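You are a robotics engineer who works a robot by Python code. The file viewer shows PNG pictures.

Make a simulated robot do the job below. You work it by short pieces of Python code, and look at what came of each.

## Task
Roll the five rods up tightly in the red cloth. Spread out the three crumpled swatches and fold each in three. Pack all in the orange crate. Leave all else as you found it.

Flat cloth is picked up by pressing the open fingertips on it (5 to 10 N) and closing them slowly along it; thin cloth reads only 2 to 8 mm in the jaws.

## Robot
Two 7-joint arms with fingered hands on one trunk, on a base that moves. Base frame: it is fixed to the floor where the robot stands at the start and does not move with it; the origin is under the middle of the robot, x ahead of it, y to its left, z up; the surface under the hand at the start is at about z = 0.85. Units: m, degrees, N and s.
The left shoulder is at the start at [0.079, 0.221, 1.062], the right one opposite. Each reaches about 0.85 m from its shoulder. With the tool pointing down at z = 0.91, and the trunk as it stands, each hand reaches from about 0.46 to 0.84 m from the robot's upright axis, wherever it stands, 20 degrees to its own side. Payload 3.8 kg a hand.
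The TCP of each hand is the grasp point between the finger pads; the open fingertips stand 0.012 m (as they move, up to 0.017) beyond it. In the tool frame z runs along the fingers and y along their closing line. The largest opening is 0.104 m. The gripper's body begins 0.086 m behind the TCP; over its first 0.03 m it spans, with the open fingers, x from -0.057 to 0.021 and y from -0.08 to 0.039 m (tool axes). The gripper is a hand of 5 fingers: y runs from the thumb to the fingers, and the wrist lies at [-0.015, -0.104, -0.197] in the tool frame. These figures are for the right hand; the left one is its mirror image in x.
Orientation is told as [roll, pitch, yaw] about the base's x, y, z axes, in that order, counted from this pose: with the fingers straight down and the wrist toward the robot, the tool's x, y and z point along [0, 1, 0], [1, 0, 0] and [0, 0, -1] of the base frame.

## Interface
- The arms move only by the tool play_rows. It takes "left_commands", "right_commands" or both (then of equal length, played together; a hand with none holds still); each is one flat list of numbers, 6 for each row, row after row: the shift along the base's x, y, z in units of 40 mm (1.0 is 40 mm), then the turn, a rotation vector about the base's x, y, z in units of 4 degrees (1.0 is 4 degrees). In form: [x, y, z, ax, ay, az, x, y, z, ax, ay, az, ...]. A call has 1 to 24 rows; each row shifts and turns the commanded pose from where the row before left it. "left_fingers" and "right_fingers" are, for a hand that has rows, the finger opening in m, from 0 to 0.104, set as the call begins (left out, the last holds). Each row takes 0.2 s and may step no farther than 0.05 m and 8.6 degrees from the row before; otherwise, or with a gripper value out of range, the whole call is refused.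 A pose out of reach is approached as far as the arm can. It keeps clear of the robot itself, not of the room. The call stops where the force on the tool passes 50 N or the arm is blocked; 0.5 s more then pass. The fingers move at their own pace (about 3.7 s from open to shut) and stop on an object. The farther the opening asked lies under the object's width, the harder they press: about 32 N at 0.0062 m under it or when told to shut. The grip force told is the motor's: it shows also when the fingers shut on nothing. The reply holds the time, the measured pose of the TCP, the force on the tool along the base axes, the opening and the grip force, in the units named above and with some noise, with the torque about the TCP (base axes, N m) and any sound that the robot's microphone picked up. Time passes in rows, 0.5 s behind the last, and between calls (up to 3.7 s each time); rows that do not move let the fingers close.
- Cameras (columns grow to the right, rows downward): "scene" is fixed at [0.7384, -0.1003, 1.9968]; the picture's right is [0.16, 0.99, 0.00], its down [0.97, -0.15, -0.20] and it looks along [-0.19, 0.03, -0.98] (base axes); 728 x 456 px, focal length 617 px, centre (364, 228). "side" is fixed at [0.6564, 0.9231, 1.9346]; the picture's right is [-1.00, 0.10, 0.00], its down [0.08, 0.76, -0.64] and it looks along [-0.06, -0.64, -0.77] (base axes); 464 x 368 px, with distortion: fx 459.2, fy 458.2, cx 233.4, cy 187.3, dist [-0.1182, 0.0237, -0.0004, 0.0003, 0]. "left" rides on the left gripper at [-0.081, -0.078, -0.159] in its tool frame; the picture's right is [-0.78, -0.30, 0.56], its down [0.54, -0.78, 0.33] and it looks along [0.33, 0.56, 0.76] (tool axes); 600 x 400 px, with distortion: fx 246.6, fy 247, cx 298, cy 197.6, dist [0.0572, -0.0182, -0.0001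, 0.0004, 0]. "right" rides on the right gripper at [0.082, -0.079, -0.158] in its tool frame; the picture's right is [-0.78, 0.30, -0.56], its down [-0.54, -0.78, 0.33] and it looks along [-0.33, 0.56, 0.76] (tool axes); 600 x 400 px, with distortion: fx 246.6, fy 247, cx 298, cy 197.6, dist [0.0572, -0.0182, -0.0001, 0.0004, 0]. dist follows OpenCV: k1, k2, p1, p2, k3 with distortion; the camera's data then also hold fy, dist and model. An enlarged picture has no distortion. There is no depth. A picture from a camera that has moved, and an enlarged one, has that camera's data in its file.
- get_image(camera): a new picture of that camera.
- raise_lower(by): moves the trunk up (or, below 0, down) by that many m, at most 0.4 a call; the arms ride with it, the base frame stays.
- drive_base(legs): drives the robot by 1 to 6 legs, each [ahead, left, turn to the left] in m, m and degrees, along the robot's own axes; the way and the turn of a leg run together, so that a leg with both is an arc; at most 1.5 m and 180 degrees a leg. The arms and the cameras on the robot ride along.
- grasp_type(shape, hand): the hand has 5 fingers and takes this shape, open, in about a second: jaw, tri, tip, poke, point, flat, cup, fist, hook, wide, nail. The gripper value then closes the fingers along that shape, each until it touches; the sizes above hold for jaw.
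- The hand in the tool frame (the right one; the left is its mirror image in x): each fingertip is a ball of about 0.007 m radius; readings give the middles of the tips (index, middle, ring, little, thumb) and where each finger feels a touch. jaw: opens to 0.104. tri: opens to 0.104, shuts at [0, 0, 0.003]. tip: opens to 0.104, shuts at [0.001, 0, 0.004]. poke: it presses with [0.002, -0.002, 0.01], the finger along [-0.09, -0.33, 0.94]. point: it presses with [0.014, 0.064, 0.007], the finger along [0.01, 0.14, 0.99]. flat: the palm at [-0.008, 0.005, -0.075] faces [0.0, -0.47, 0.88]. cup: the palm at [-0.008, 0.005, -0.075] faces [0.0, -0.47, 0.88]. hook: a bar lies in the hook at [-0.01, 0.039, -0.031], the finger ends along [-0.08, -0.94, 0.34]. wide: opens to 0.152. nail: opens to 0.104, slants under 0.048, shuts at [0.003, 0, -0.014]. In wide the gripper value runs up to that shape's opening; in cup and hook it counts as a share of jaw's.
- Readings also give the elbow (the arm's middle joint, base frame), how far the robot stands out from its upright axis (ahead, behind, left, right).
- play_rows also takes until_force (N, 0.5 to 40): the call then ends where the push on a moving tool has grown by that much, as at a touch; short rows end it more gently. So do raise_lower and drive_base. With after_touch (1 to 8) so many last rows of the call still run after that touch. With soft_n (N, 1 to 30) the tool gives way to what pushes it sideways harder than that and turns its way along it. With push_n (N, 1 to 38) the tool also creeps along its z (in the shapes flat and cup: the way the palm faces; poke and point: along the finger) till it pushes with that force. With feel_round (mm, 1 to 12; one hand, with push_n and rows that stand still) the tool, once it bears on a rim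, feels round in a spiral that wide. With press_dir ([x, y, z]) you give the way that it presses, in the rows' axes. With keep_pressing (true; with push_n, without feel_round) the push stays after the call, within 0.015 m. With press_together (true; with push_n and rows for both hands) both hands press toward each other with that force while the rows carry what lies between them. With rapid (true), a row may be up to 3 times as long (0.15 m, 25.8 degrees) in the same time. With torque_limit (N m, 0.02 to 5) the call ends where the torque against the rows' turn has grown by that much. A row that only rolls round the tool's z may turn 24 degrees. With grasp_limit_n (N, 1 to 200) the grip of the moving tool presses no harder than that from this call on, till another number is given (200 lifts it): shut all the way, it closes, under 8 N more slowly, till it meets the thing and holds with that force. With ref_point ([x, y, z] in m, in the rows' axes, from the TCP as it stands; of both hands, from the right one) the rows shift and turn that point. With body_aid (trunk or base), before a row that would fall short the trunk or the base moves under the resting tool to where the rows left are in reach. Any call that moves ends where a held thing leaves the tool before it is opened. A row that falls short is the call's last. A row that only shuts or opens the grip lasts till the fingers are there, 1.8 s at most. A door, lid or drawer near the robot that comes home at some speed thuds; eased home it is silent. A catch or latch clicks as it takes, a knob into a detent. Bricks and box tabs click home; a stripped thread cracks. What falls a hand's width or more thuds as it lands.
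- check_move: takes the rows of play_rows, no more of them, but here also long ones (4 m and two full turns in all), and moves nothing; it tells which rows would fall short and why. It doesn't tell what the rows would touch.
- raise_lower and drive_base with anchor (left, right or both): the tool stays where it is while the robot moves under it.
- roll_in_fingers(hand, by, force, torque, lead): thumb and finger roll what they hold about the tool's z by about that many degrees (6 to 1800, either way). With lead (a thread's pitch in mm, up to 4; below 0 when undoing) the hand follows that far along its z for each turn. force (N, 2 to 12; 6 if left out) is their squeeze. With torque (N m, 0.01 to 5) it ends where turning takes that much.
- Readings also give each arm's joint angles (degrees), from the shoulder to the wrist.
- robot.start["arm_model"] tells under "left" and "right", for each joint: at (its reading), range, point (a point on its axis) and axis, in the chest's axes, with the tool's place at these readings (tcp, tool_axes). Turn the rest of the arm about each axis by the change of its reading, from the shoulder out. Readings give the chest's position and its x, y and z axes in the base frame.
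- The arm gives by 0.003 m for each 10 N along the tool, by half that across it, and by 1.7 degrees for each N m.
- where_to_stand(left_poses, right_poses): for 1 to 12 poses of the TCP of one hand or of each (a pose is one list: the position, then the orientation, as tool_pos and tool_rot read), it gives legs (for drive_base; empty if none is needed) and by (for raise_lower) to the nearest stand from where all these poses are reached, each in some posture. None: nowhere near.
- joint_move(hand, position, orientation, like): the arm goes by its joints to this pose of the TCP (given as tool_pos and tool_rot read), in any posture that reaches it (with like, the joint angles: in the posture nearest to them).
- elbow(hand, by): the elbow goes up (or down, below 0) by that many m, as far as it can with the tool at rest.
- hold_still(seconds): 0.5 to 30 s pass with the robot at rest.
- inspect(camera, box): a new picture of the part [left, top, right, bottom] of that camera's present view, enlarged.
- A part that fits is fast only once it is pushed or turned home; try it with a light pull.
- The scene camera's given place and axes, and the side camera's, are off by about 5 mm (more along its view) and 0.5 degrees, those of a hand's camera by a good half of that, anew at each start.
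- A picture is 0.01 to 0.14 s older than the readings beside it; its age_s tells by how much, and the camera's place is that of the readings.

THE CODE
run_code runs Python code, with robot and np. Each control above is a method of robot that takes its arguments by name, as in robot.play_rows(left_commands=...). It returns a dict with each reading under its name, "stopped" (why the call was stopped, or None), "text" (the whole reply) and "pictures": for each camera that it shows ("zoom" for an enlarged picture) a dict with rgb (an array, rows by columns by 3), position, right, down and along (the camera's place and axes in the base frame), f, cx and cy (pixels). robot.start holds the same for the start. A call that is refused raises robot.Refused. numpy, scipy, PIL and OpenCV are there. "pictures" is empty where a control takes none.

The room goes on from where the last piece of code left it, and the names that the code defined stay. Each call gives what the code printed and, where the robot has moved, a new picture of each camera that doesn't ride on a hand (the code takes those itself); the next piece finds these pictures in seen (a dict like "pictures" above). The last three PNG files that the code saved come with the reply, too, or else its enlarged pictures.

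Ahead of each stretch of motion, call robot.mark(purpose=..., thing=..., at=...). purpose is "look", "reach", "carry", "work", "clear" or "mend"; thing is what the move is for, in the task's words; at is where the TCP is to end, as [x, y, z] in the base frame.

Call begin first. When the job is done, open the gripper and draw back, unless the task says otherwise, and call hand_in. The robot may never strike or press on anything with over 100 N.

Request:
begin()

```text
The code runs in /workdir/runs/start0.
clock: 0.0
left_tool_pos: [0.482, 0.2215, 1.0214]
left_tool_rot: [0.0, 0.5, 0.1]
left_force: [0.0, 0.0, 0.0]
left_torque: [0.0, 0.0, 0.0]
left_opening: 0.1036
left_grasp_force: 0.0
left_shape: jaw
left_fingertips: [[-0.0059, 0.0581, 0.004], [0.0111, 0.0584, 0.0041], [0.028, 0.0599, 0.0005], [0.0428, 0.0571, -0.0187], [-0.0001, -0.0584, 0.002]]
left_joint angles: [95.7, 65.6, -50.4, 125.3, 74.5, -97.6, 52.5]
left_elbow: [0.2222, 0.478, 1.06]
right_tool_pos: [0.5322, -0.2464, 0.9669]
right_tool_rot: [-0.2, -0.2, 0.0]
right_force: [0.0, 0.0, 0.0]
right_torque: [0.0, 0.0, 0.0]
right_opening: 0.1036
right_grasp_force: 0.2
right_shape: jaw
right_fingertips: [[0.0057, 0.0573, 0.0038], [-0.0103, 0.059, 0.0035], [-0.0284, 0.0591, 0.0002], [-0.0428, 0.0572, -0.0188], [0.0005, -0.0592, 0.002]]
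right_joint angles: [100.8, 69.6, -68.1, 119.6, 70.1, -82.4, 48.5]
right_elbow: [0.207, -0.4851, 1.0649]
trunk travel left (down, up): [-0.149, 0.307]
robot x, y, heading: [-0.0007, -0.0018, -0.1]
stands out: [0.61, 0.32, 0.55, 0.56]
chest position: [0.0412, -0.0002, 1.071]
chest axes: [[0.9698, 0.0, -0.2439], [0.0, 1.0, 0.0], [0.2439, 0.0, 0.9698]]
at 0 s; pictures: scene, side
```

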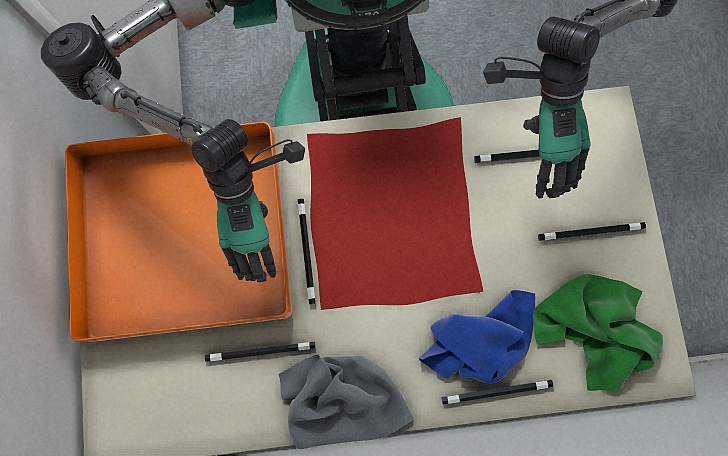

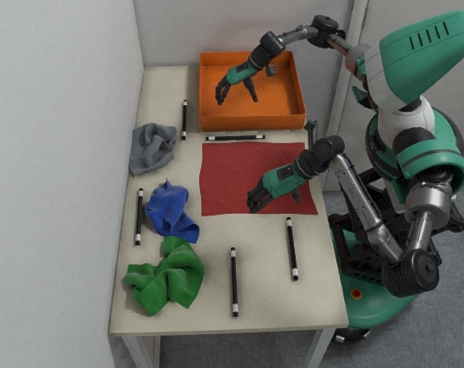

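```python
import cv2, json
from PIL import Image
print(robot.start.keys())
for k,v in robot.start['pictures'].items():
    print(k, {kk:(vv if kk!='rgb' else vv.shape) for kk,vv in v.items()})
print(robot.start['arm_model'])
r=robot.inspect(camera='scene', box=[280,90,700,456]); Image.fromarray(r['pictures']['zoom']['rgb']).save('a.png'); print(r['text']); print({kk:(vv if kk!='rgb' else vv.shape) for kk,vv in r['pictures']['zoom'].items()})
r=robot.inspect(camera='scene', box=[50,90,450,456]); Image.fromarray(r['pictures']['zoom']['rgb']).save('b.png')
r=robot.inspect(camera='side', box=[100,40,360,340]); Image.fromarray(r['pictures']['zoom']['rgb']).save('c.png')
```

```text
dict_keys(['stopped', 'text', 'clock', 'left_tool_pos', 'left_tool_rot', 'left_force', 'left_torque', 'left_opening', 'left_grasp_force', 'left_shape', 'left_fingertips', 'left_joint angles', 'left_elbow', 'right_tool_pos', 'right_tool_rot', 'right_force', 'right_torque', 'right_opening', 'right_grasp_force', 'right_shape', 'right_fingertips', 'right_joint angles', 'right_elbow', 'trunk travel left (down, up)', 'robot x, y, heading', 'stands out', 'chest position', 'chest axes', 'pictures', 'arm_model'])
scene {'position': array([ 0.7384, -0.1003,  1.9968]), 'right': array([0.1558, 0.9878, 0.    ]), 'down': array([ 0.9688, -0.1528, -0.1954]), 'along': array([-0.193 ,  0.0304, -0.9807]), 'f': 617.1, 'cx': 364.0, 'cy': 228.0, 'age_s': 0.045, 'rgb': (456, 728, 3)}
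right {'position': array([ 0.4533, -0.1639,  1.1242]), 'right': array([ 0.2944, -0.774 ,  0.5605]), 'down': array([-0.775 , -0.5365, -0.3339]), 'along': array([ 0.5591, -0.3362, -0.7578]), 'f': 246.6, 'cx': 298.0, 'cy': 197.6, 'fy': 247.0, 'dist': array([ 0.0572, -0.0182, -0.0001,  0.0004,  0.    ]), 'model': 'radial', 'age_s': 0.042, 'rgb': (400, 600, 3)}
left {'position': array([0.4062, 0.1404, 1.1812]), 'right': array([-0.2992, -0.7765, -0.5545]), 'down': array([-0.7799,  0.5339, -0.3269]), 'along': array([ 0.5499,  0.3346, -0.7653]), 'f': 246.6, 'cx': 298.0, 'cy': 197.6, 'fy': 247.0, 'dist': array([ 0.0572, -0.0182, -0.0001,  0.0004,  0.    ]), 'model': 'radial', 'age_s': 0.043, 'rgb': (400, 600, 3)}
side {'position': array([0.6564, 0.9231, 1.9346]), 'right': array([-0.9951,  0.0988,  0.    ]), 'down': array([ 0.0759,  0.7644, -0.6402]), 'along': array([-0.0633, -0.6371, -0.7682]), 'f': 459.2, 'cx': 233.4, 'cy': 187.3, 'fy': 458.2, 'dist': array([-0.1182,  0.0237, -0.0004,  0.0003,  0.    ]), 'model': 'radial', 'age_s': 0.032, 'rgb': (368, 464, 3)}
{'left': {'at': [95.7, 65.58, -50.43, 125.25, 74.51, -97.62, 52.47], 'range': [[-66.0, 170.0], [-23.0, 147.0], [-147.0, 147.0], [2.0, 144.0], [-164.0, 164.0], [-115.0, 115.0], [-172.0, 172.0]], 'point': [[0.0396, 0.1521, 0.0002], [0.0396, 0.2211, 0.0002], [0.0757, 0.3009, 0.0038], [0.1785, 0.4776, 0.0331], [0.2288, 0.4116, 0.1039], [0.2915, 0.2364, 0.2268], [0.334, 0.2364, 0.1919]], 'axis': [[0.0, -1.0, 0.0], [-0.0997, 0.0, 0.995], [-0.4114, -0.9105, -0.0412], [0.654, -0.2634, -0.7092], [-0.281, 0.7858, -0.551], [-0.5023, -0.6096, -0.6133], [-0.7733, -0.0007, 0.634]], 'slides': [False, False, False, False, False, False, False], 'tcp': [0.4395, 0.2215, 0.0597], 'tool_axes': [[-0.0009, 1.0, 0.0], [0.9718, 0.0009, 0.236], [0.236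, 0.0003, -0.9718]]}, 'right': {'at': [100.76, 69.65, -68.15, 119.6, 70.11, -82.38, 48.51], 'range': [[-66.0, 170.0], [-23.0, 147.0], [-147.0, 147.0], [2.0, 144.0], [-164.0, 164.0], [-115.0, 115.0], [-172.0, 172.0]], 'point': [[0.0396, -0.1521, 0.0002], [0.0396, -0.2211, 0.0002], [0.0696, -0.3032, 0.0059], [0.1626, -0.4853, 0.0348], [0.2368, -0.4267, 0.0891], [0.3515, -0.2608, 0.1844], [0.3944, -0.2609, 0.15]], 'axis': [[0.0, -1.0, 0.0], [0.187, 0.0, -0.9824], [0.3416, -0.9376, 0.065], [-0.5164, -0.1294, 0.8465], [0.514, 0.7438, 0.4273], [0.4684, -0.6607, 0.5866], [0.7804, -0.0019, -0.6253]], 'slides': [False, False, False, False, False, False, False], 'tcp': [0.5014, -0.2463, 0.019], 'tool_axes': [[0.0, 1.0, -0.003], [0.969, 0.0008, 0.2469], [0.2469, -0.0029, -0.969]]}}
1.25 times; it has an f, cx and cy of its own
{'position': array([ 0.7384, -0.1003,  1.9968]), 'right': array([0.1558, 0.9878, 0.    ]), 'down': array([ 0.9688, -0.1528, -0.1954]), 'along': array([-0.193 ,  0.0304, -0.9807]), 'f': 768.9, 'cx': 274.5, 'cy': 171.9, 'age_s': 0.045, 'rgb': (456, 728, 3)}
at 0 s; pictures: a.png, b.png, c.png
```

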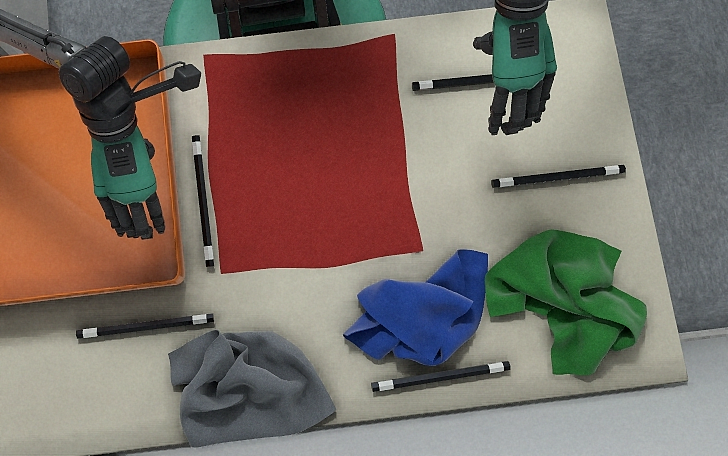

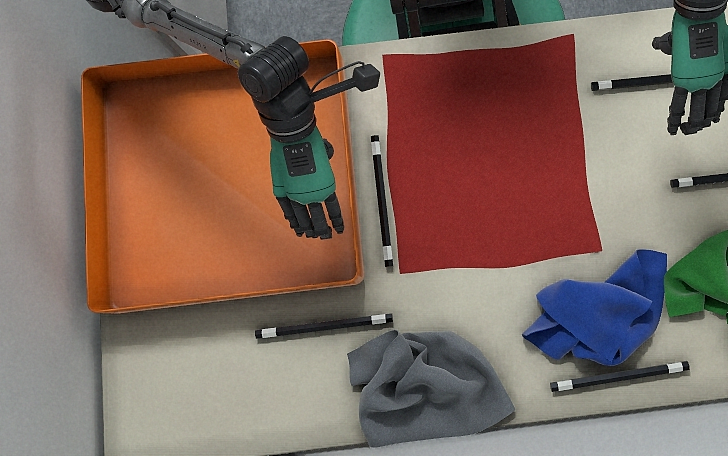

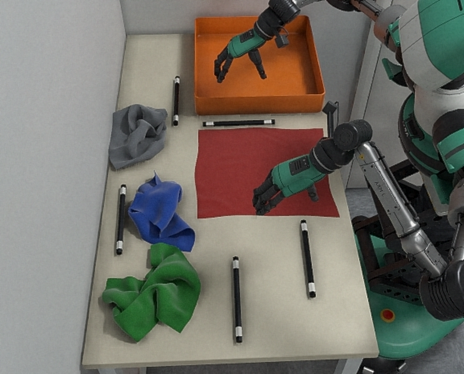

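```python
from scipy.spatial.transform import Rotation as Rot
def ray(p,uv):
    uv=np.array(uv,float).reshape(-1,2)
    fy=p.get('fy',p['f'])
    K=np.array([[p['f'],0,p['cx']],[0,fy,p['cy']],[0,0,1]])
    if 'dist' in p and p['dist'] is not None:
        n=cv2.undistortPoints(uv.reshape(-1,1,2),K,np.array(p['dist'])).reshape(-1,2)
    else:
        n=np.c_[(uv[:,0]-p['cx'])/p['f'],(uv[:,1]-p['cy'])/fy]
    d=n[:,:1]*p['right']+n[:,1:]*p['down']+p['along']
    return d/np.linalg.norm(d,axis=1,keepdims=True)
def bp(p,uv,z=0.85):
    d=ray(p,uv); t=(z-p['position'][2])/d[:,2]
    o=p['position']+d*t[:,None]
    return o[0] if len(o)==1 else o
def proj(p,X):
    X=np.array(X,float).reshape(-1,3)-p['position']
    zz=X@p['along']; x=X@p['right']/zz; y=X@p['down']/zz
    if 'dist' in p and p['dist'] is not None:
        k1,k2,p1,p2,k3=p['dist']; r2=x*x+y*y; c=1+k1*r2+k2*r2**2+k3*r2**3
        x,y=x*c+2*p1*x*y+p2*(r2+2*x*x), y*c+p1*(r2+2*y*y)+2*p2*x*y
        bad=(r2>3.0)|(zz<=0); x=np.where(bad,-99,x)
    return np.c_[x*p['f']+p['cx'], y*p.get('fy',p['f'])+p['cy']]
def tri(ps,uvs):
    A=np.zeros((3,3));b=np.zeros(3)
    for p,uv in zip(ps,uvs):
        d=ray(p,uv)[0];M=np.eye(3)-np.outer(d,d);A+=M;b+=M@p['position']
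    X=np.linalg.solve(A,b)
    return X,[np.linalg.norm((np.eye(3)-np.outer(ray(p,uv)[0],ray(p,uv)[0]))@(X-p['position'])) for p,uv in zip(ps,uvs)]
def zoom(cam,box): return robot.inspect(camera=cam,box=[int(b) for b in box])['pictures']['zoom']
def ortho(pics,x0,x1,y0,y1,z=0.85,res=0.001,grid=0.05,name=None):
    # top view: picture up = +x, picture right = -y
    xs=np.arange(x1,x0,-res); ys=np.arange(y1,y0,-res)
    XX,YY=np.meshgrid(xs,ys,indexing='ij'); P=np.c_[XX.ravel(),YY.ravel(),np.full(XX.size,z)]
    out=np.zeros(XX.shape+(3,),np.uint8); done=np.zeros(XX.shape,bool)
    for p in pics:
        uv=proj(p,P).astype(np.float32); H,W=p['rgb'].shape[:2]
        m=((uv[:,0]>=1)&(uv[:,0]<W-2)&(uv[:,1]>=1)&(uv[:,1]<H-2)).reshape(XX.shape)&~done
        im=cv2.remap(p['rgb'],uv[:,0].reshape(XX.shape),uv[:,1].reshape(XX.shape),cv2.INTER_CUBIC)
        out[m]=im[m]; done|=m
    raw=out.copy()
    if grid:
        for x in np.arange(np.ceil(x0/grid)*grid,x1,grid):
            r=int(round((x1-x)/res))
            for y in np.arange(np.ceil(y0/grid)*grid,y1,grid):
                c=int(round((y1-y)/res)); cv2.drawMarker(out,(c,r),(255,255,0),cv2.MARKER_CROSS,5,1)
            cv2.putText(out,'%.2f'%x,(1,r+4),0,0.38,(0,255,255),1)
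        for y in np.arange(np.ceil(y0/grid)*grid,y1,grid):
            c=int(round((y1-y)/res)); cv2.putText(out,'%.2f'%y,(c-16,11),0,0.38,(0,255,255),1)
    if name: Image.fromarray(out).save(name)
    return raw
def tiles(cam,x0,x1,y0,y1,z=0.85,n=2.5):
    base=robot.start['pictures'][cam]
    uv=proj(base,[[x,y,z] for x in (x0,x1) for y in (y0,y1)])
    H,W=base['rgb'].shape[:2]
    l,t=np.maximum(uv.min(0)-3,0); r,b=np.minimum(uv.max(0)+3,[W,H])
    w,h=W/n,H/n
    nx=int(np.ceil((r-l)/(w*0.95))); ny=int(np.ceil((b-t)/(h*0.95)))
    ps=[]
    for i in range(nx):
        for j in range(ny):
            cx=l+(i+.5)*(r-l)/nx; cy=t+(j+.5)*(b-t)/ny
            L=min(max(cx-w/2,0),W-w); T=min(max(cy-h/2,0),H-h)
            ps.append(zoom(cam,[L,T,L+w,T+h]))
    return ps
S0=robot.start['pictures']
ps=tiles('scene',0.25,1.05,-0.7,0.55)
ortho(ps,0.25,1.05,-0.7,0.55,name='a.png')
ps2=tiles('side',0.25,1.05,-0.7,0.55)
ortho(ps2,0.25,1.05,-0.7,0.55,name='b.png')
sc=S0['scene'];sd=S0['side']
for a,b in [((461,118),(318,214)),((483,291),(202,215)),((321,309),(202,143)),((695,396),(110,333)),((629,86),(346,324)),((288,317),(201,124))]:
    print(tri([sc,sd],[a,b]))
```

```text
(array([0.32988447, 0.15586587, 0.85862175]), [np.float64(0.0019391726201323557), np.float64(0.0019391726201321712)])
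(array([0.66745117, 0.13173759, 0.86623421]), [np.float64(0.0014196026410890708), np.float64(0.0014196026410891434)])
(array([ 0.65231316, -0.16616323,  0.86310765]), [np.float64(0.0003103234861144542), np.float64(0.00031032348611452503)])
(array([0.91021245, 0.46767934, 0.86568529]), [np.float64(0.002971101185396068), np.float64(0.002971101185396503)])
(array([0.32332848, 0.49552477, 0.85677391]), [np.float64(0.009545143404310293), np.float64(0.009545143404310378)])
(array([ 0.65519452, -0.22440426,  0.89434541]), [np.float64(0.004018643224199594), np.float64(0.004018643224199166)])
at 0 s; pictures: a.png, b.png
```

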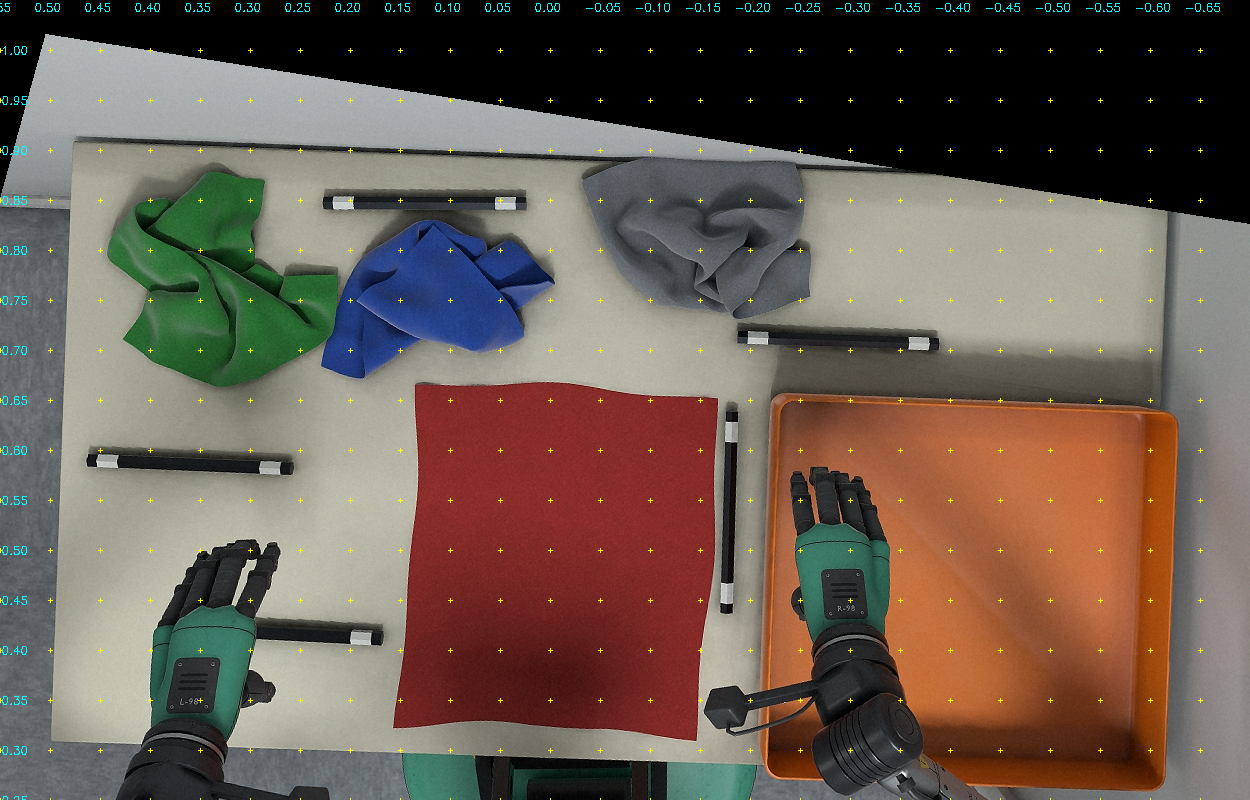

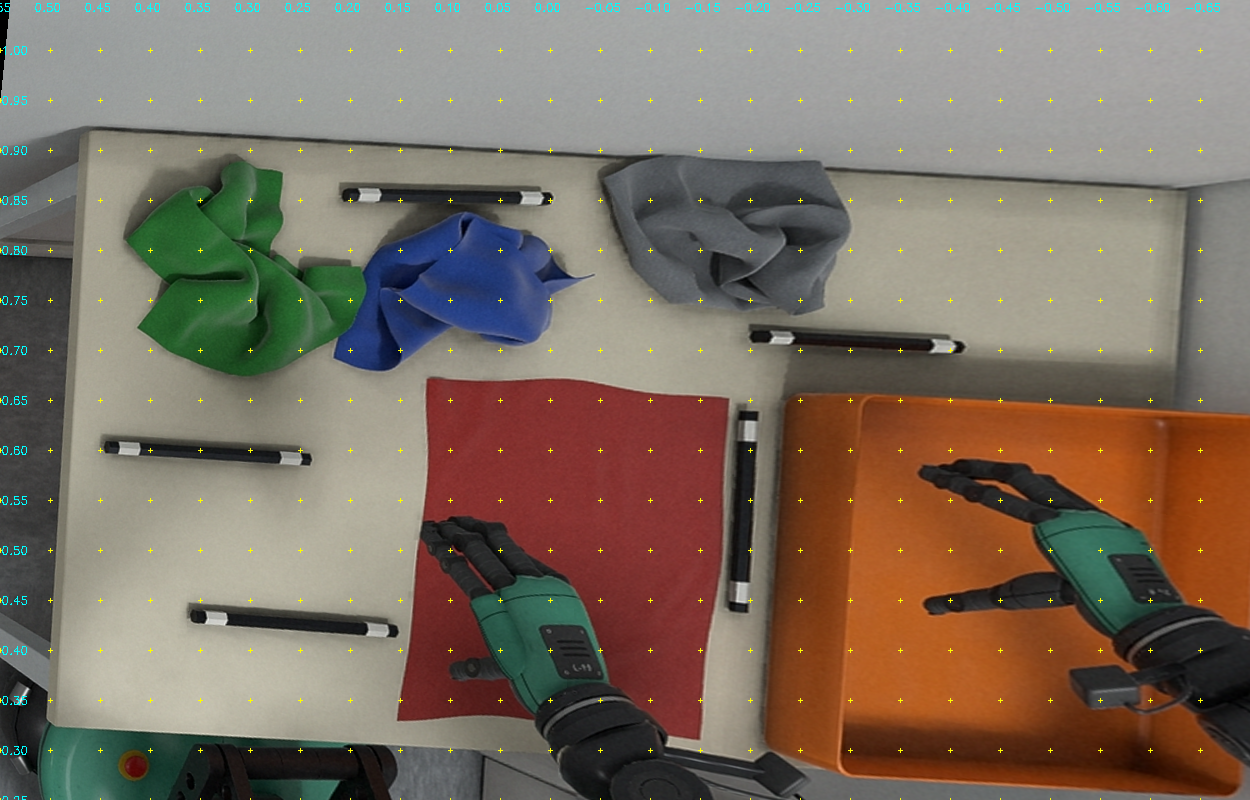

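```python
Image.fromarray(np.vstack([S0['left']['rgb'],S0['right']['rgb']])).save('a.png')
z1=zoom('scene',[410,265,680,410]); z2=zoom('scene',[200,300,440,456])
Image.fromarray(np.vstack([z1['rgb'],z2['rgb']])).save('b.png')
z1=zoom('side',[110,170,230,330]); z2=zoom('side',[190,115,280,155])
Image.fromarray(np.hstack([z1['rgb'],z2['rgb']])).save('c.png')
```

```text
at 0 s; pictures: a.png, b.png, c.png
```

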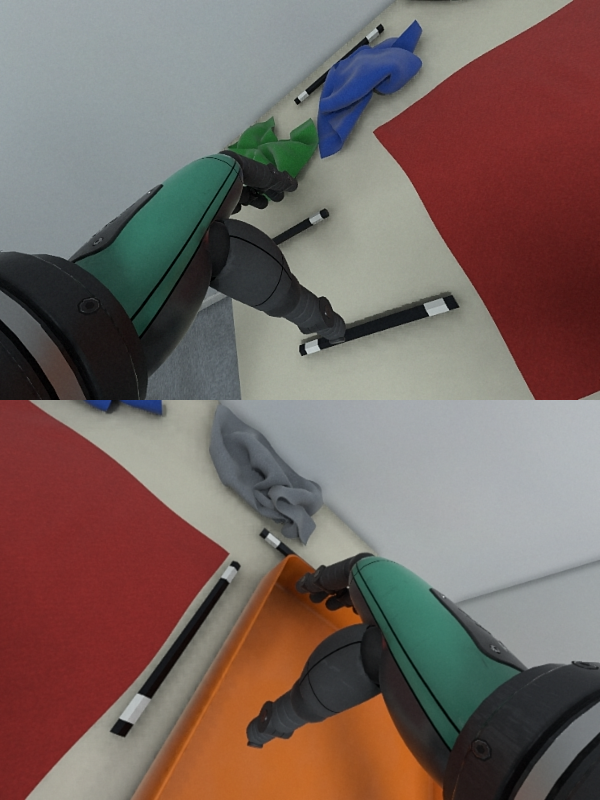

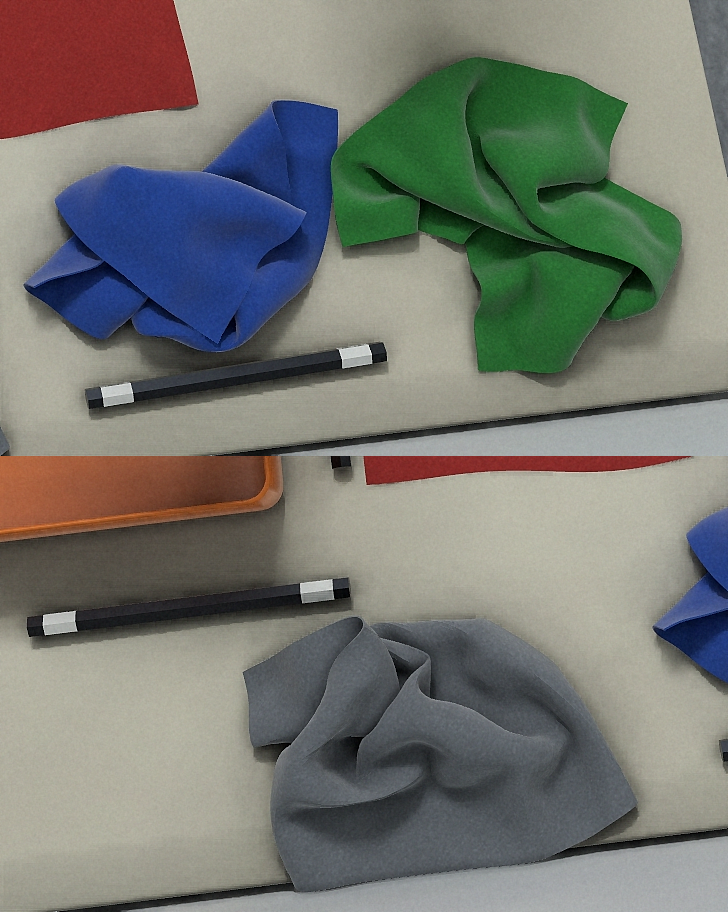

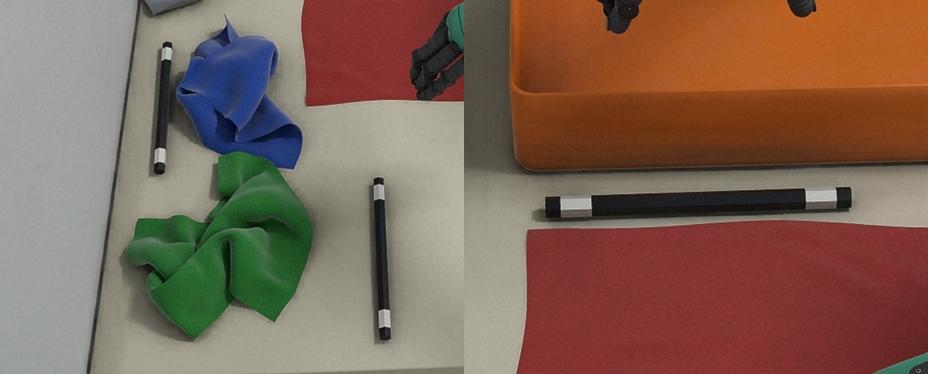

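```python
bands0={'1a':(0.413,0.187),'1b':(0.422,0.345),'2a':(0.583,0.28),'2b':(0.589,0.443),'3a':(0.847,0.045),'3b':(0.848,0.207),'4a':(0.707,-0.368),'4b':(0.712,-0.208),'5a':(0.457,-0.177),'5b':(0.618,-0.181)}
def zoom_at(cam,p,X,n=6):
    uv=proj(p,X)[0]; H,W=p['rgb'].shape[:2]; w,h=W/n,H/n
    if not(0<uv[0]<W and 0<uv[1]<H): return None
    L=min(max(uv[0]-w/2,0),W-w); T=min(max(uv[1]-h/2,0),H-h)
    return zoom(cam,[L,T,L+w,T+h])
Z={}; rows=[]
for cam in ['scene','side','left','right']:
    row=[]
    for k,(x,y) in bands0.items():
        z=zoom_at(cam,S0[cam],[x,y,0.862])
        t=np.zeros((130,130,3),np.uint8)
        if z is not None:
            Z[cam,k]=z; u,v=proj(z,[x,y,0.862])[0]
            t=cv2.warpAffine(z['rgb'],np.array([[0.6,0,65-0.6*u],[0,0.6,65-0.6*v]]),(130,130))
        cv2.putText(t,cam[:2]+k,(2,12),0,0.45,(255,255,0),1); row.append(t)
    rows.append(np.hstack(row))
Image.fromarray(np.vstack(rows)).save('a.png')
Image.fromarray(np.hstack([Z['left','1a']['rgb'],Z['right','5a']['rgb']])).save('b.png')
Image.fromarray(np.hstack([Z['side','2b']['rgb'][:368],Z['side','1b']['rgb'][:368]])).save('c.png')
```

```text
at 0 s; pictures: a.png, b.png, c.png
```

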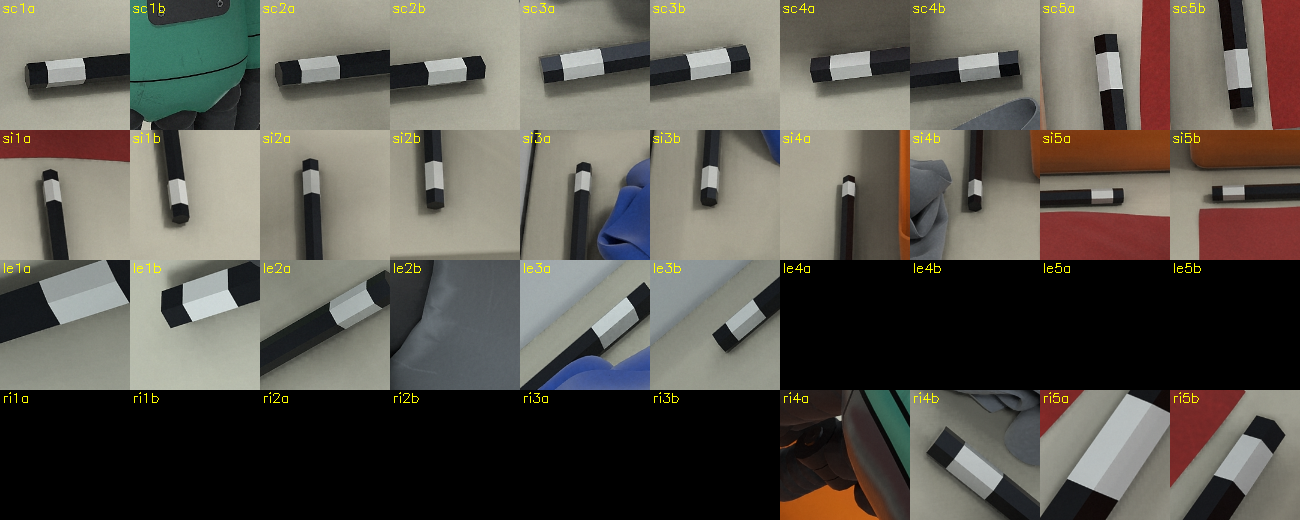

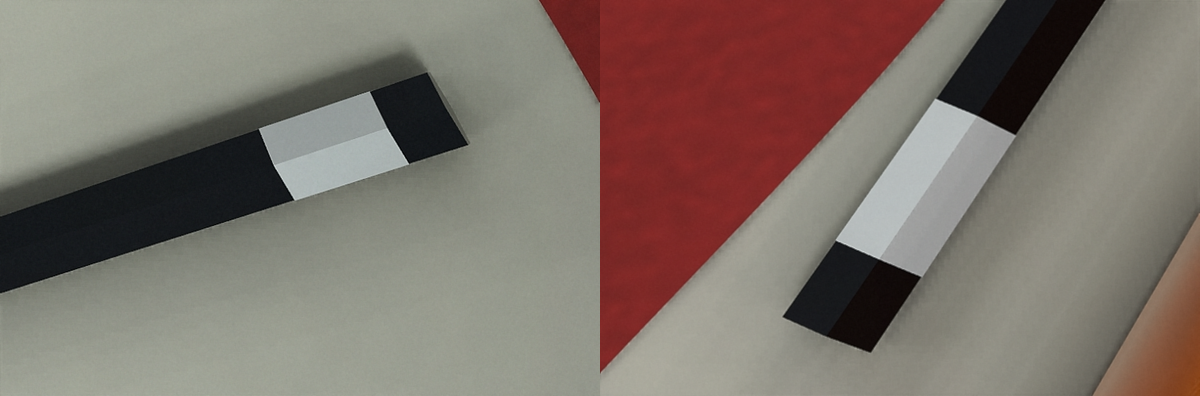

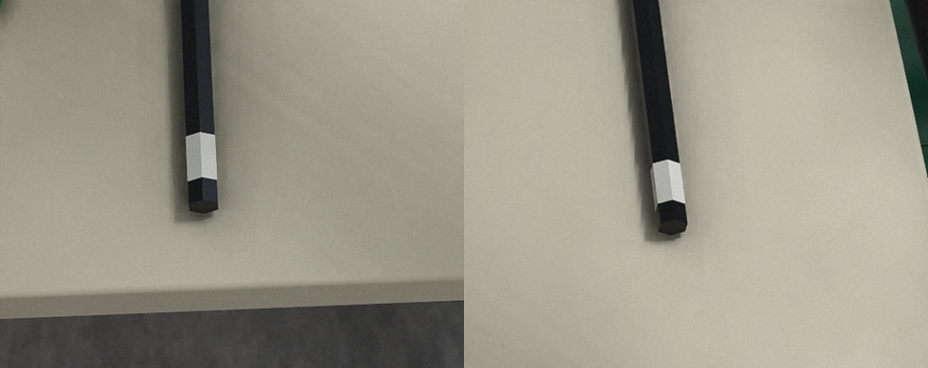

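```python
from scipy import ndimage as ndi
from scipy.optimize import least_squares
def band_center(z,X):
    im=z['rgb'].astype(float); u,v=proj(z,X)[0]
    g=cv2.GaussianBlur(im,(0,0),1.0)
    m=(g[...,2]>0.955*g[...,1])&(g.min(2)>115)&(np.abs(g[...,0]-g[...,2])<22)
    m=ndi.binary_opening(m,iterations=2)
    lab,n=ndi.label(m); best=None
    for i in range(1,n+1):
        a=(lab==i).sum()
        if a<150 or a>40000: continue
        cy,cx=ndi.center_of_mass(lab==i); d=np.hypot(cx-u,cy-v)
        if best is None or d<best[0]: best=(d,cx,cy,a)
    return best
obs=[];rows=[]
for cam in ['scene','side','left','right']:
    row=[]
    for k,(x,y) in bands0.items():
        t=np.zeros((130,130,3),np.uint8)
        if (cam,k) in Z and (cam,k) not in [('scene','1b'),('left','2b'),('right','4a')]:
            z=Z[cam,k]; b=band_center(z,[x,y,0.862])
            if b is not None:
                obs.append((cam,k,b[1],b[2])); u,v=b[1:3]
                t=cv2.warpAffine(z['rgb'],np.array([[0.6,0,65-0.6*u],[0,0.6,65-0.6*v]]),(130,130)); cv2.drawMarker(t,(65,65),(255,0,0),0,7,1)
        row.append(t)
    rows.append(np.hstack(row))
Image.fromarray(np.vstack(rows)).save('a.png')
def corr(p,c):
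    q=dict(p); R=Rot.from_rotvec(c[3:]).as_matrix()
    q['position']=p['position']+c[:3]
    for k in ('right','down','along'): q[k]=R@p[k]
    return q
cams=['scene','side','left','right']; keys=list(bands0)
def res(v):
    C=v[:24].reshape(4,6); P=v[24:44].reshape(10,2); zz=v[44]; o=[]
    for cam,k,u,w in obs:
        p=corr(Z[cam,k],C[cams.index(cam)]); X=np.r_[P[keys.index(k)],zz]
        dist=np.linalg.norm(X-p['position'])
        o+=list((proj(p,X)[0]-[u,w])/p['f']*dist/0.0005)
    for i in range(4):
        s=1 if i<2 else 0.7
        o+=list(C[i,:3]/(0.005*s))+list(C[i,3:]/(np.radians(0.5)*s*0.7))
    return np.array(o)
v0=np.r_[np.zeros(24),np.array(list(bands0.values())).ravel(),0.86]
s=least_squares(res,v0,loss='soft_l1'); np.set_printoptions(precision=4,suppress=True,linewidth=150)
C=s.x[:24].reshape(4,6); print(C); print(dict(zip(keys,s.x[24:44].reshape(10,2).round(4).tolist()))); print('z',s.x[44]); print(s.fun[:2*len(obs)].round(1))
CC={c:C[i] for i,c in enumerate(cams)}; BAND=dict(zip(keys,s.x[24:44].reshape(10,2)))
```

```text
[[-0.0008 -0.0001 -0.0019 -0.0082 -0.0033 -0.0096]
 [ 0.0008  0.0031 -0.0034 -0.0008  0.0068  0.0087]
 [-0.0011  0.0007  0.0009  0.0009 -0.0133  0.0011]
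 [ 0.0011 -0.0023  0.0015 -0.0017 -0.0047 -0.0012]]
{'1a': [0.4221, 0.1797], '1b': [0.4322, 0.3403], '2a': [0.5913, 0.2682], '2b': [0.5997, 0.428], '3a': [0.8506, 0.0331], '3b': [0.8524, 0.1937], '4a': [0.7079, -0.3758], '4b': [0.7143, -0.2158], '5a': [0.4621, -0.182], '5b': [0.6224, -0.1882]}
z 0.8584333301436796
[-0.5  0.3  0.2 -0.1 -0.1  0.1 -0.3  0.3  0.3 -0.2 -0.4  0.2 -0.2 -1.2  0.5 -0.5  0.6  0.8 -0.6 -0.1 -0.1  0.7  0.3  0.2  0.   0.2  0.1 -0.5  0.4
  0.1  0.2  0.9 -0.1  0.7  0.  -1.4 -0.4 -1.8 -0.3  0.9  0.6 -0.   0.1 -0.5 -0.3  0.5 -0.1 -1.3  1.5 -0.7  0.1 -0.3 -1.4  2. ]
at 0 s; pictures: a.png
```

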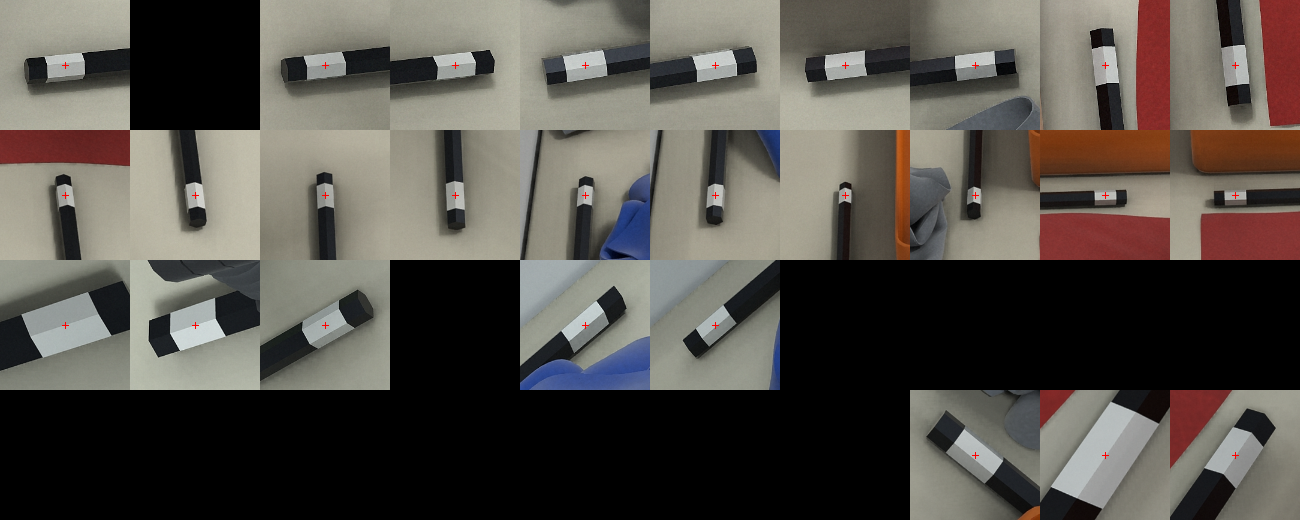

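```python
def zoomc(cam,box):
    p=zoom(cam,box)
    return corr(p,CC[cam]) if cam in ('scene','side') else p
_zoom=zoom
def tiles(cam,x0,x1,y0,y1,z=0.85,n=2.5):
    base=corr(robot.start['pictures'][cam],CC[cam])
    uv=proj(base,[[x,y,z] for x in (x0,x1) for y in (y0,y1)])
    H,W=base['rgb'].shape[:2]
    l,t=np.maximum(uv.min(0)-3,0); r,b=np.minimum(uv.max(0)+3,[W,H])
    w,h=W/n,H/n
    nx=int(np.ceil((r-l)/(w*0.95))); ny=int(np.ceil((b-t)/(h*0.95)))
    ps=[]
    for i in range(nx):
        for j in range(ny):
            cx=l+(i+.5)*(r-l)/nx; cy=t+(j+.5)*(b-t)/ny
            L=min(max(cx-w/2,0),W-w); T=min(max(cy-h/2,0),H-h)
            ps.append(zoomc(cam,[L,T,L+w,T+h]))
    return ps
def top(x0,x1,y0,y1,cam='scene',z=0.852,res=0.001,n=None,name='a.png',grid=0.05):
    if n is None: n=min(6,max(2,0.0021/res))
    return ortho(tiles(cam,x0,x1,y0,y1,z,n),x0,x1,y0,y1,z,res,grid,name)
pa=tiles('scene',0.25,0.8,-0.68,-0.1); pb=tiles('side',0.25,0.8,-0.75,-0.1)
for z in (0.92,):
    A=ortho(pa,0.25,0.8,-0.68,-0.1,z=z,name='a.png'); B=ortho(pb,0.25,0.8,-0.68,-0.1,z=z,name='b.png')
    Image.fromarray(np.hstack([np.array(Image.open('a.png')),np.array(Image.open('b.png'))])).save('a.png')
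A=ortho(pa,0.25,0.8,-0.68,-0.1,z=0.852,name='c.png'); B=ortho(pb,0.25,0.8,-0.68,-0.1,z=0.852,name='b.png')
Image.fromarray(np.hstack([np.array(Image.open('c.png')),np.array(Image.open('b.png'))])).save('b.png')
top(0.28,0.93,-0.25,0.52,name='c.png')
```

```text
at 0 s; pictures: a.png, b.png, c.png
```

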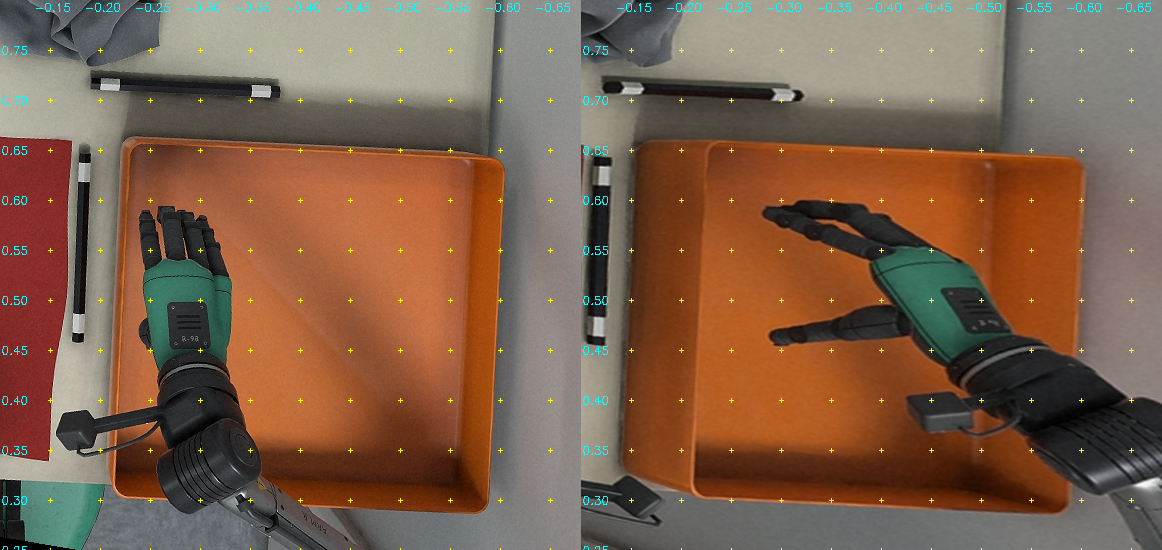

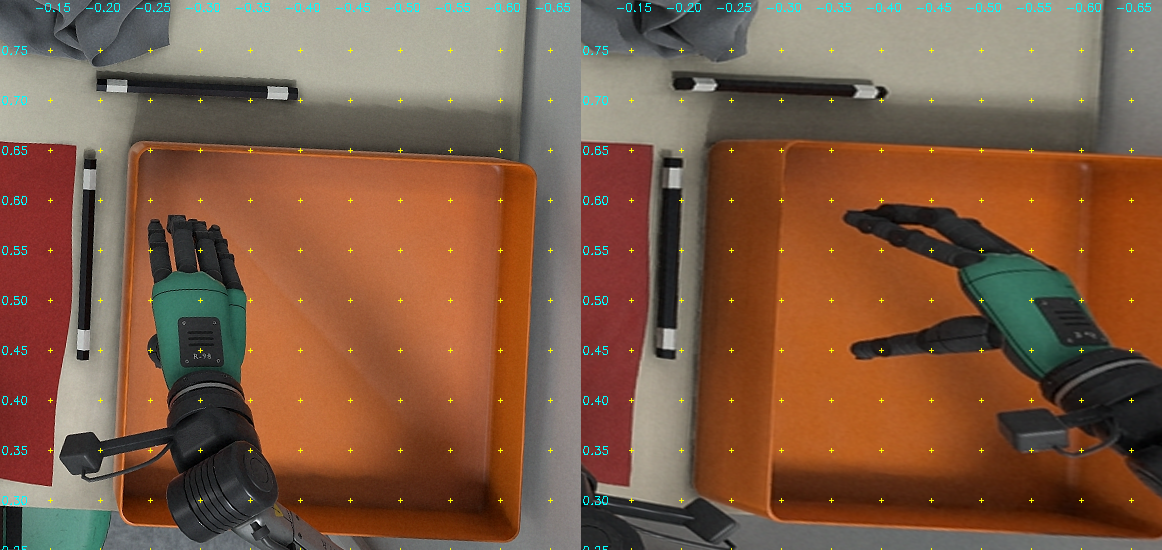

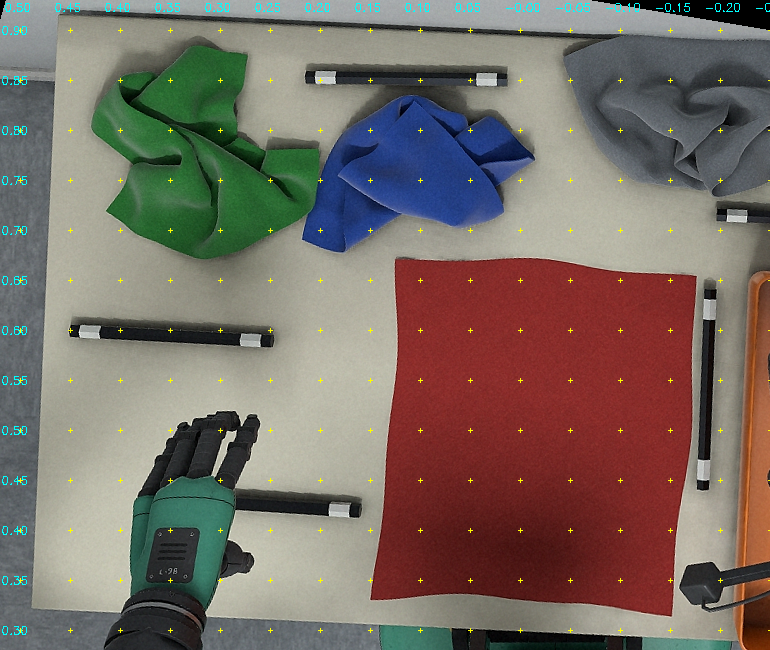

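```python
R0=np.array([[0,1,0],[1,0,0],[0,0,-1.]]).T
def RM(rpy): return Rot.from_euler('xyz',rpy,degrees=True).as_matrix()@R0
def RPY(R): return Rot.from_matrix(R@R0.T).as_euler('xyz',degrees=True)
AM=robot.start['arm_model']
def fk(h,q,chest=None,full=False):
    m=AM[h]; R=np.eye(3); t=np.zeros(3); pts=[]; axs=[]
    for i in range(7):
        a=np.array(m['axis'][i]); a=a/np.linalg.norm(a); p=np.array(m['point'][i])
        pts.append(R@p+t); axs.append(R@a)
        Ri=Rot.from_rotvec(a*np.radians(q[i]-m['at'][i])).as_matrix()
        t=t+R@(p-Ri@p); R=R@Ri
    P=R@np.array(m['tcp'])+t; T=R@np.array(m['tool_axes']).T
    cp,cR=chest if chest is not None else CH
    if full: return cR@P+cp,cR@T,np.array([cR@p+cp for p in pts]),np.array([cR@a for a in axs])
    return cR@P+cp,cR@T
def chest_of(r): return np.array(r['chest position']),np.array(r['chest axes']).T
ST=robot.start; CH=chest_of(ST)
for h in ('left','right'):
    P,T,pts,axs=fk(h,ST[h+'_joint angles'],full=True); print(P,RPY(T),ST[h+'_tool_pos']); print(pts)
    P,T,pts,axs=fk(h,ST[h+'_joint angles'],(CH[0],CH[1].T),full=True); print(P,RPY(T))
def ik(h,P,R,q0,chest=None,margin=3):
    rg=np.array(AM[h]['range']); lo=rg[:,0]+margin; hi=rg[:,1]-margin
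    q=np.clip(np.array(q0,float),lo,hi)
    for it in range(80):
        p,T,pts,axs=fk(h,q,chest,True)
        e=np.r_[P-p,0.3*Rot.from_matrix(R@T.T).as_rotvec()]
        if np.linalg.norm(e)<3e-4: break
        J=np.vstack([np.cross(axs,p-pts).T,0.3*axs.T])
        dq=J.T@np.linalg.solve(J@J.T+1e-4*np.eye(6),e)
        fr=~(((q<=lo)&(dq<0))|((q>=hi)&(dq>0)))
        if not fr.all():
            J=J*fr; dq=J.T@np.linalg.solve(J@J.T+1e-4*np.eye(6),e)
        dq=np.degrees(dq); dq*=min(1,15/max(np.abs(dq).max(),1e-9)); q=np.clip(q+dq,lo,hi)
    return q,np.linalg.norm(e)
def cm(h,poses,st=None):
    st=st or ST
    p=np.array(st[h+'_tool_pos']); R=RM(st[h+'_tool_rot']); rows=[]
    for P,o in poses:
        R2=RM(o) if np.ndim(o)==1 else o
        rows+=list((np.array(P)-p)/0.04)+list(np.degrees(Rot.from_matrix(R2@R.T).as_rotvec())/4); p=np.array(P);R=R2
    return robot.check_move(**{h+'_commands':[float(x) for x in rows]})
print(cm('left',[([0.427,0.26,0.86],[0,0,-3]),([0.42,0.0,0.88],[0,0,-3]),([0.33,0.1,0.86],[0,0,-3])])['text'])
print(cm('left',[([0.85,0.115,0.9],[0,0,0]),([0.85,0.115,0.86],[0,0,0])])['text'])
print(cm('right',[([0.71,-0.29,0.9],[0,0,0]),([0.71,-0.29,0.86],[0,0,0]),([0.54,-0.185,0.96],[0,0,87]),([0.54,-0.185,0.86],[0,0,87]),([0.42,0,0.88],[0,0,-3])])['text'])
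```

```text
[0.4819 0.2212 1.0219] [0.0022 0.4064 0.0493] [0.482, 0.2215, 1.0214]
[[0.0797 0.1519 1.0615]
 [0.0797 0.2209 1.0615]
 [0.1155 0.3007 1.0562]
 [0.2223 0.4775 1.0596]
 [0.2883 0.4114 1.116 ]
 [0.3789 0.2362 1.2199]
 [0.4117 0.2361 1.1758]]
[0.4527 0.2212 1.2362] [ -0.0241 -27.8273   0.0557]
[ 0.5322 -0.2462  0.9678] [-0.1703 -0.2589  0.089 ] [0.5322, -0.2464, 0.9669]
[[ 0.0797 -0.1523  1.0615]
 [ 0.0797 -0.2213  1.0615]
 [ 0.1102 -0.3034  1.0598]
 [ 0.2076 -0.4854  1.0652]
 [ 0.2927 -0.4267  1.0999]
 [ 0.4269 -0.2607  1.1646]
 [ 0.4602 -0.2608  1.1208]]
[ 0.5226 -0.2462  1.2124] [ -0.2183 -28.4925   0.1013]
left hand would fall short: row 2, 3 (row 2: joint 4 at its end (1 is at the shoulder); short by 0.25 m and 0.0 degrees; the last pose is in reach with the trunk moved by 0.15 m; with body_aid the robot looks for a place from which the rows are in reach)
left fingertips at the last pose, as now bent (base frame): [[0.387, 0.091, 0.857], [0.389, 0.108, 0.856], [0.391, 0.124, 0.86], [0.389, 0.14, 0.879], [0.271, 0.103, 0.858]]
left hand would fall short: row 1, 2 (row 1: the arm is stretched; short by 0.055 m and 0.0 degrees; no clear posture reaches the last pose from here; it does with the base 0.1 m ahead and 0.0 to the left; with body_aid the robot looks for a place from which the rows are in reach)
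left fingertips at the last pose, as now bent (base frame): [[0.908, 0.109, 0.857], [0.909, 0.126, 0.856], [0.91, 0.142, 0.86], [0.907, 0.158, 0.879], [0.791, 0.115, 0.858]]
every row is in reach
right fingertips at the last pose, as now bent (base frame): [[0.478, 0.003, 0.877], [0.478, -0.014, 0.876], [0.477, -0.031, 0.88], [0.474, -0.046, 0.899], [0.361, 0.003, 0.878]]
at 0 s; pictures: scene, side
```

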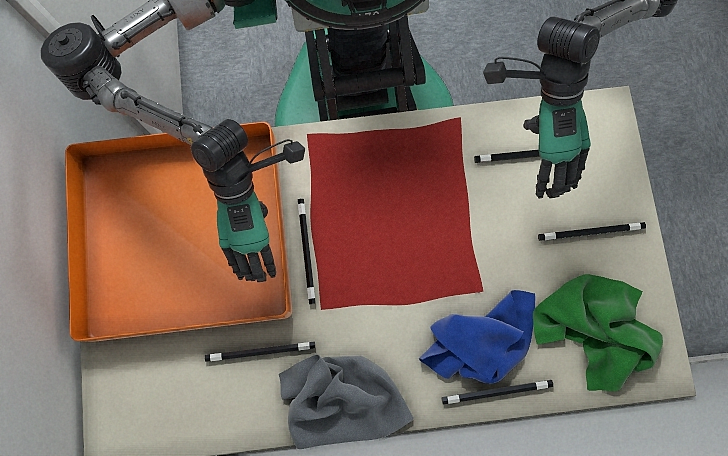

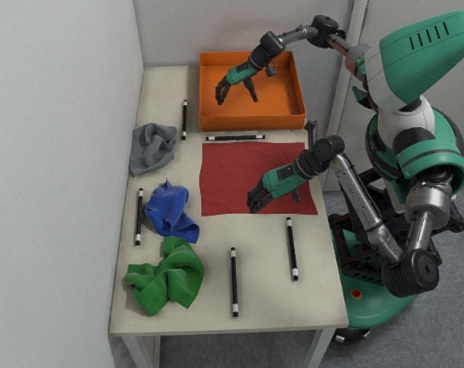

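```python
def best_ik(h,P,R,chest,seeds=None):
    base=np.array(ST[h+'_joint angles'])
    seeds=seeds or [base,[60,50,-60,90,60,-60,50],[110,80,-90,80,80,-80,20],[40,30,-30,90,30,-50,20]]
    b=None
    for s in seeds:
        q,e=ik(h,np.array(P,float),R,s,chest)
        if b is None or e<b[1]: b=(q,e)
        if e<1e-3: break
    return b
for dz in (0,0.15,0.28):
    ch=(CH[0]+[0,0,dz],CH[1])
    for x in (0.35,0.42,0.5,0.58,0.65,0.75,0.85):
        ok=[]
        for th in (-45,-30,-15,0,15,30,45,60,75,90):
            q,e=best_ik('left',[x,0.08,0.865],RM([0,th,0]),ch)
            ok.append('%4d'%th if e<1e-3 else '   .')
        print(dz,x,''.join(ok))
print(robot.where_to_stand(left_poses=[[0.85,0.115,0.86,0,0,0]]))
print(robot.where_to_stand(left_poses=[[0.33,0.08,0.86,0,0,0]],right_poses=[[0.32,-0.1,0.86,0,0,0]]))
```

```text
0 0.35    .   .   .   .   .  30  45  60  75  90
0 0.42    .   .   .   0  15  30  45  60  75  90
0 0.5  -45 -30 -15   0  15  30  45  60  75   .
0 0.58  -45 -30 -15   0  15  30  45   .   .   .
0 0.65  -45 -30 -15   0  15  30   .   .   .   .
0 0.75  -45 -30 -15   0   .   .   .   .   .   .
0 0.85  -45 -30   .   .   .   .   .   .   .   .
0.15 0.35  -45 -30   .   .  15  30  45  60  75  90
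0.15 0.42  -45 -30 -15   0  15  30  45  60  75  90
0.15 0.5  -45 -30 -15   0  15  30  45  60   .   .
0.15 0.58  -45 -30 -15   0  15  30  45   .   .   .
0.15 0.65  -45 -30 -15   0  15  30   .   .   .   .
0.15 0.75  -45 -30 -15   0   .   .   .   .   .   .
0.15 0.85    .   .   .   .   .   .   .   .   .   .
0.28 0.35  -45 -30 -15   0  15  30  45  60  75  90
0.28 0.42  -45 -30 -15   0  15  30  45  60  75   .
0.28 0.5  -45 -30 -15   0  15  30  45  60   .   .
0.28 0.58  -45 -30 -15   0  15  30   .   .   .   .
0.28 0.65  -45 -30 -15   0  15   .   .   .   .   .
0.28 0.75    . -30 -15   .   .   .   .   .   .   .
0.28 0.85    .   .   .   .   .   .   .   .   .   .
{'stopped': None, 'text': 'legs: [[0.225, 0.0, 0.0]]\nby: 0.0', 'legs': [[0.225, 0.0, 0.0]], 'by': 0.0, 'pictures': {}}
{'stopped': None, 'text': 'legs: []\nby: 0.2', 'legs': [], 'by': 0.2, 'pictures': {}}
at 0 s; pictures: scene, side
```

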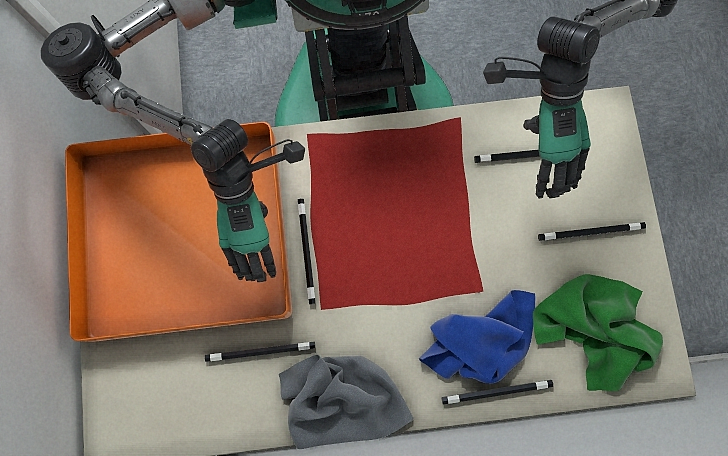

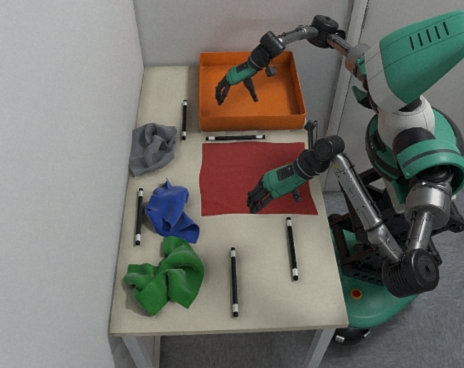

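```python
z1=zoomc('side',[270,0,464,368]); z2=zoomc('scene',[180,0,520,140]); z3=zoomc('side',[300,180,464,368]);z4=zoomc('scene',[0,0,300,200])
Image.fromarray(np.hstack([z1['rgb'],z3['rgb']])).resize((1500,int(368*1500/928))).save('a.png'); Image.fromarray(np.vstack([z2['rgb'],z4['rgb']])).save('b.png')
print(robot.raise_lower.__doc__ if hasattr(robot.raise_lower,'__doc__') else '')
import time
```

```text
None
at 0 s; pictures: a.png, b.png
```

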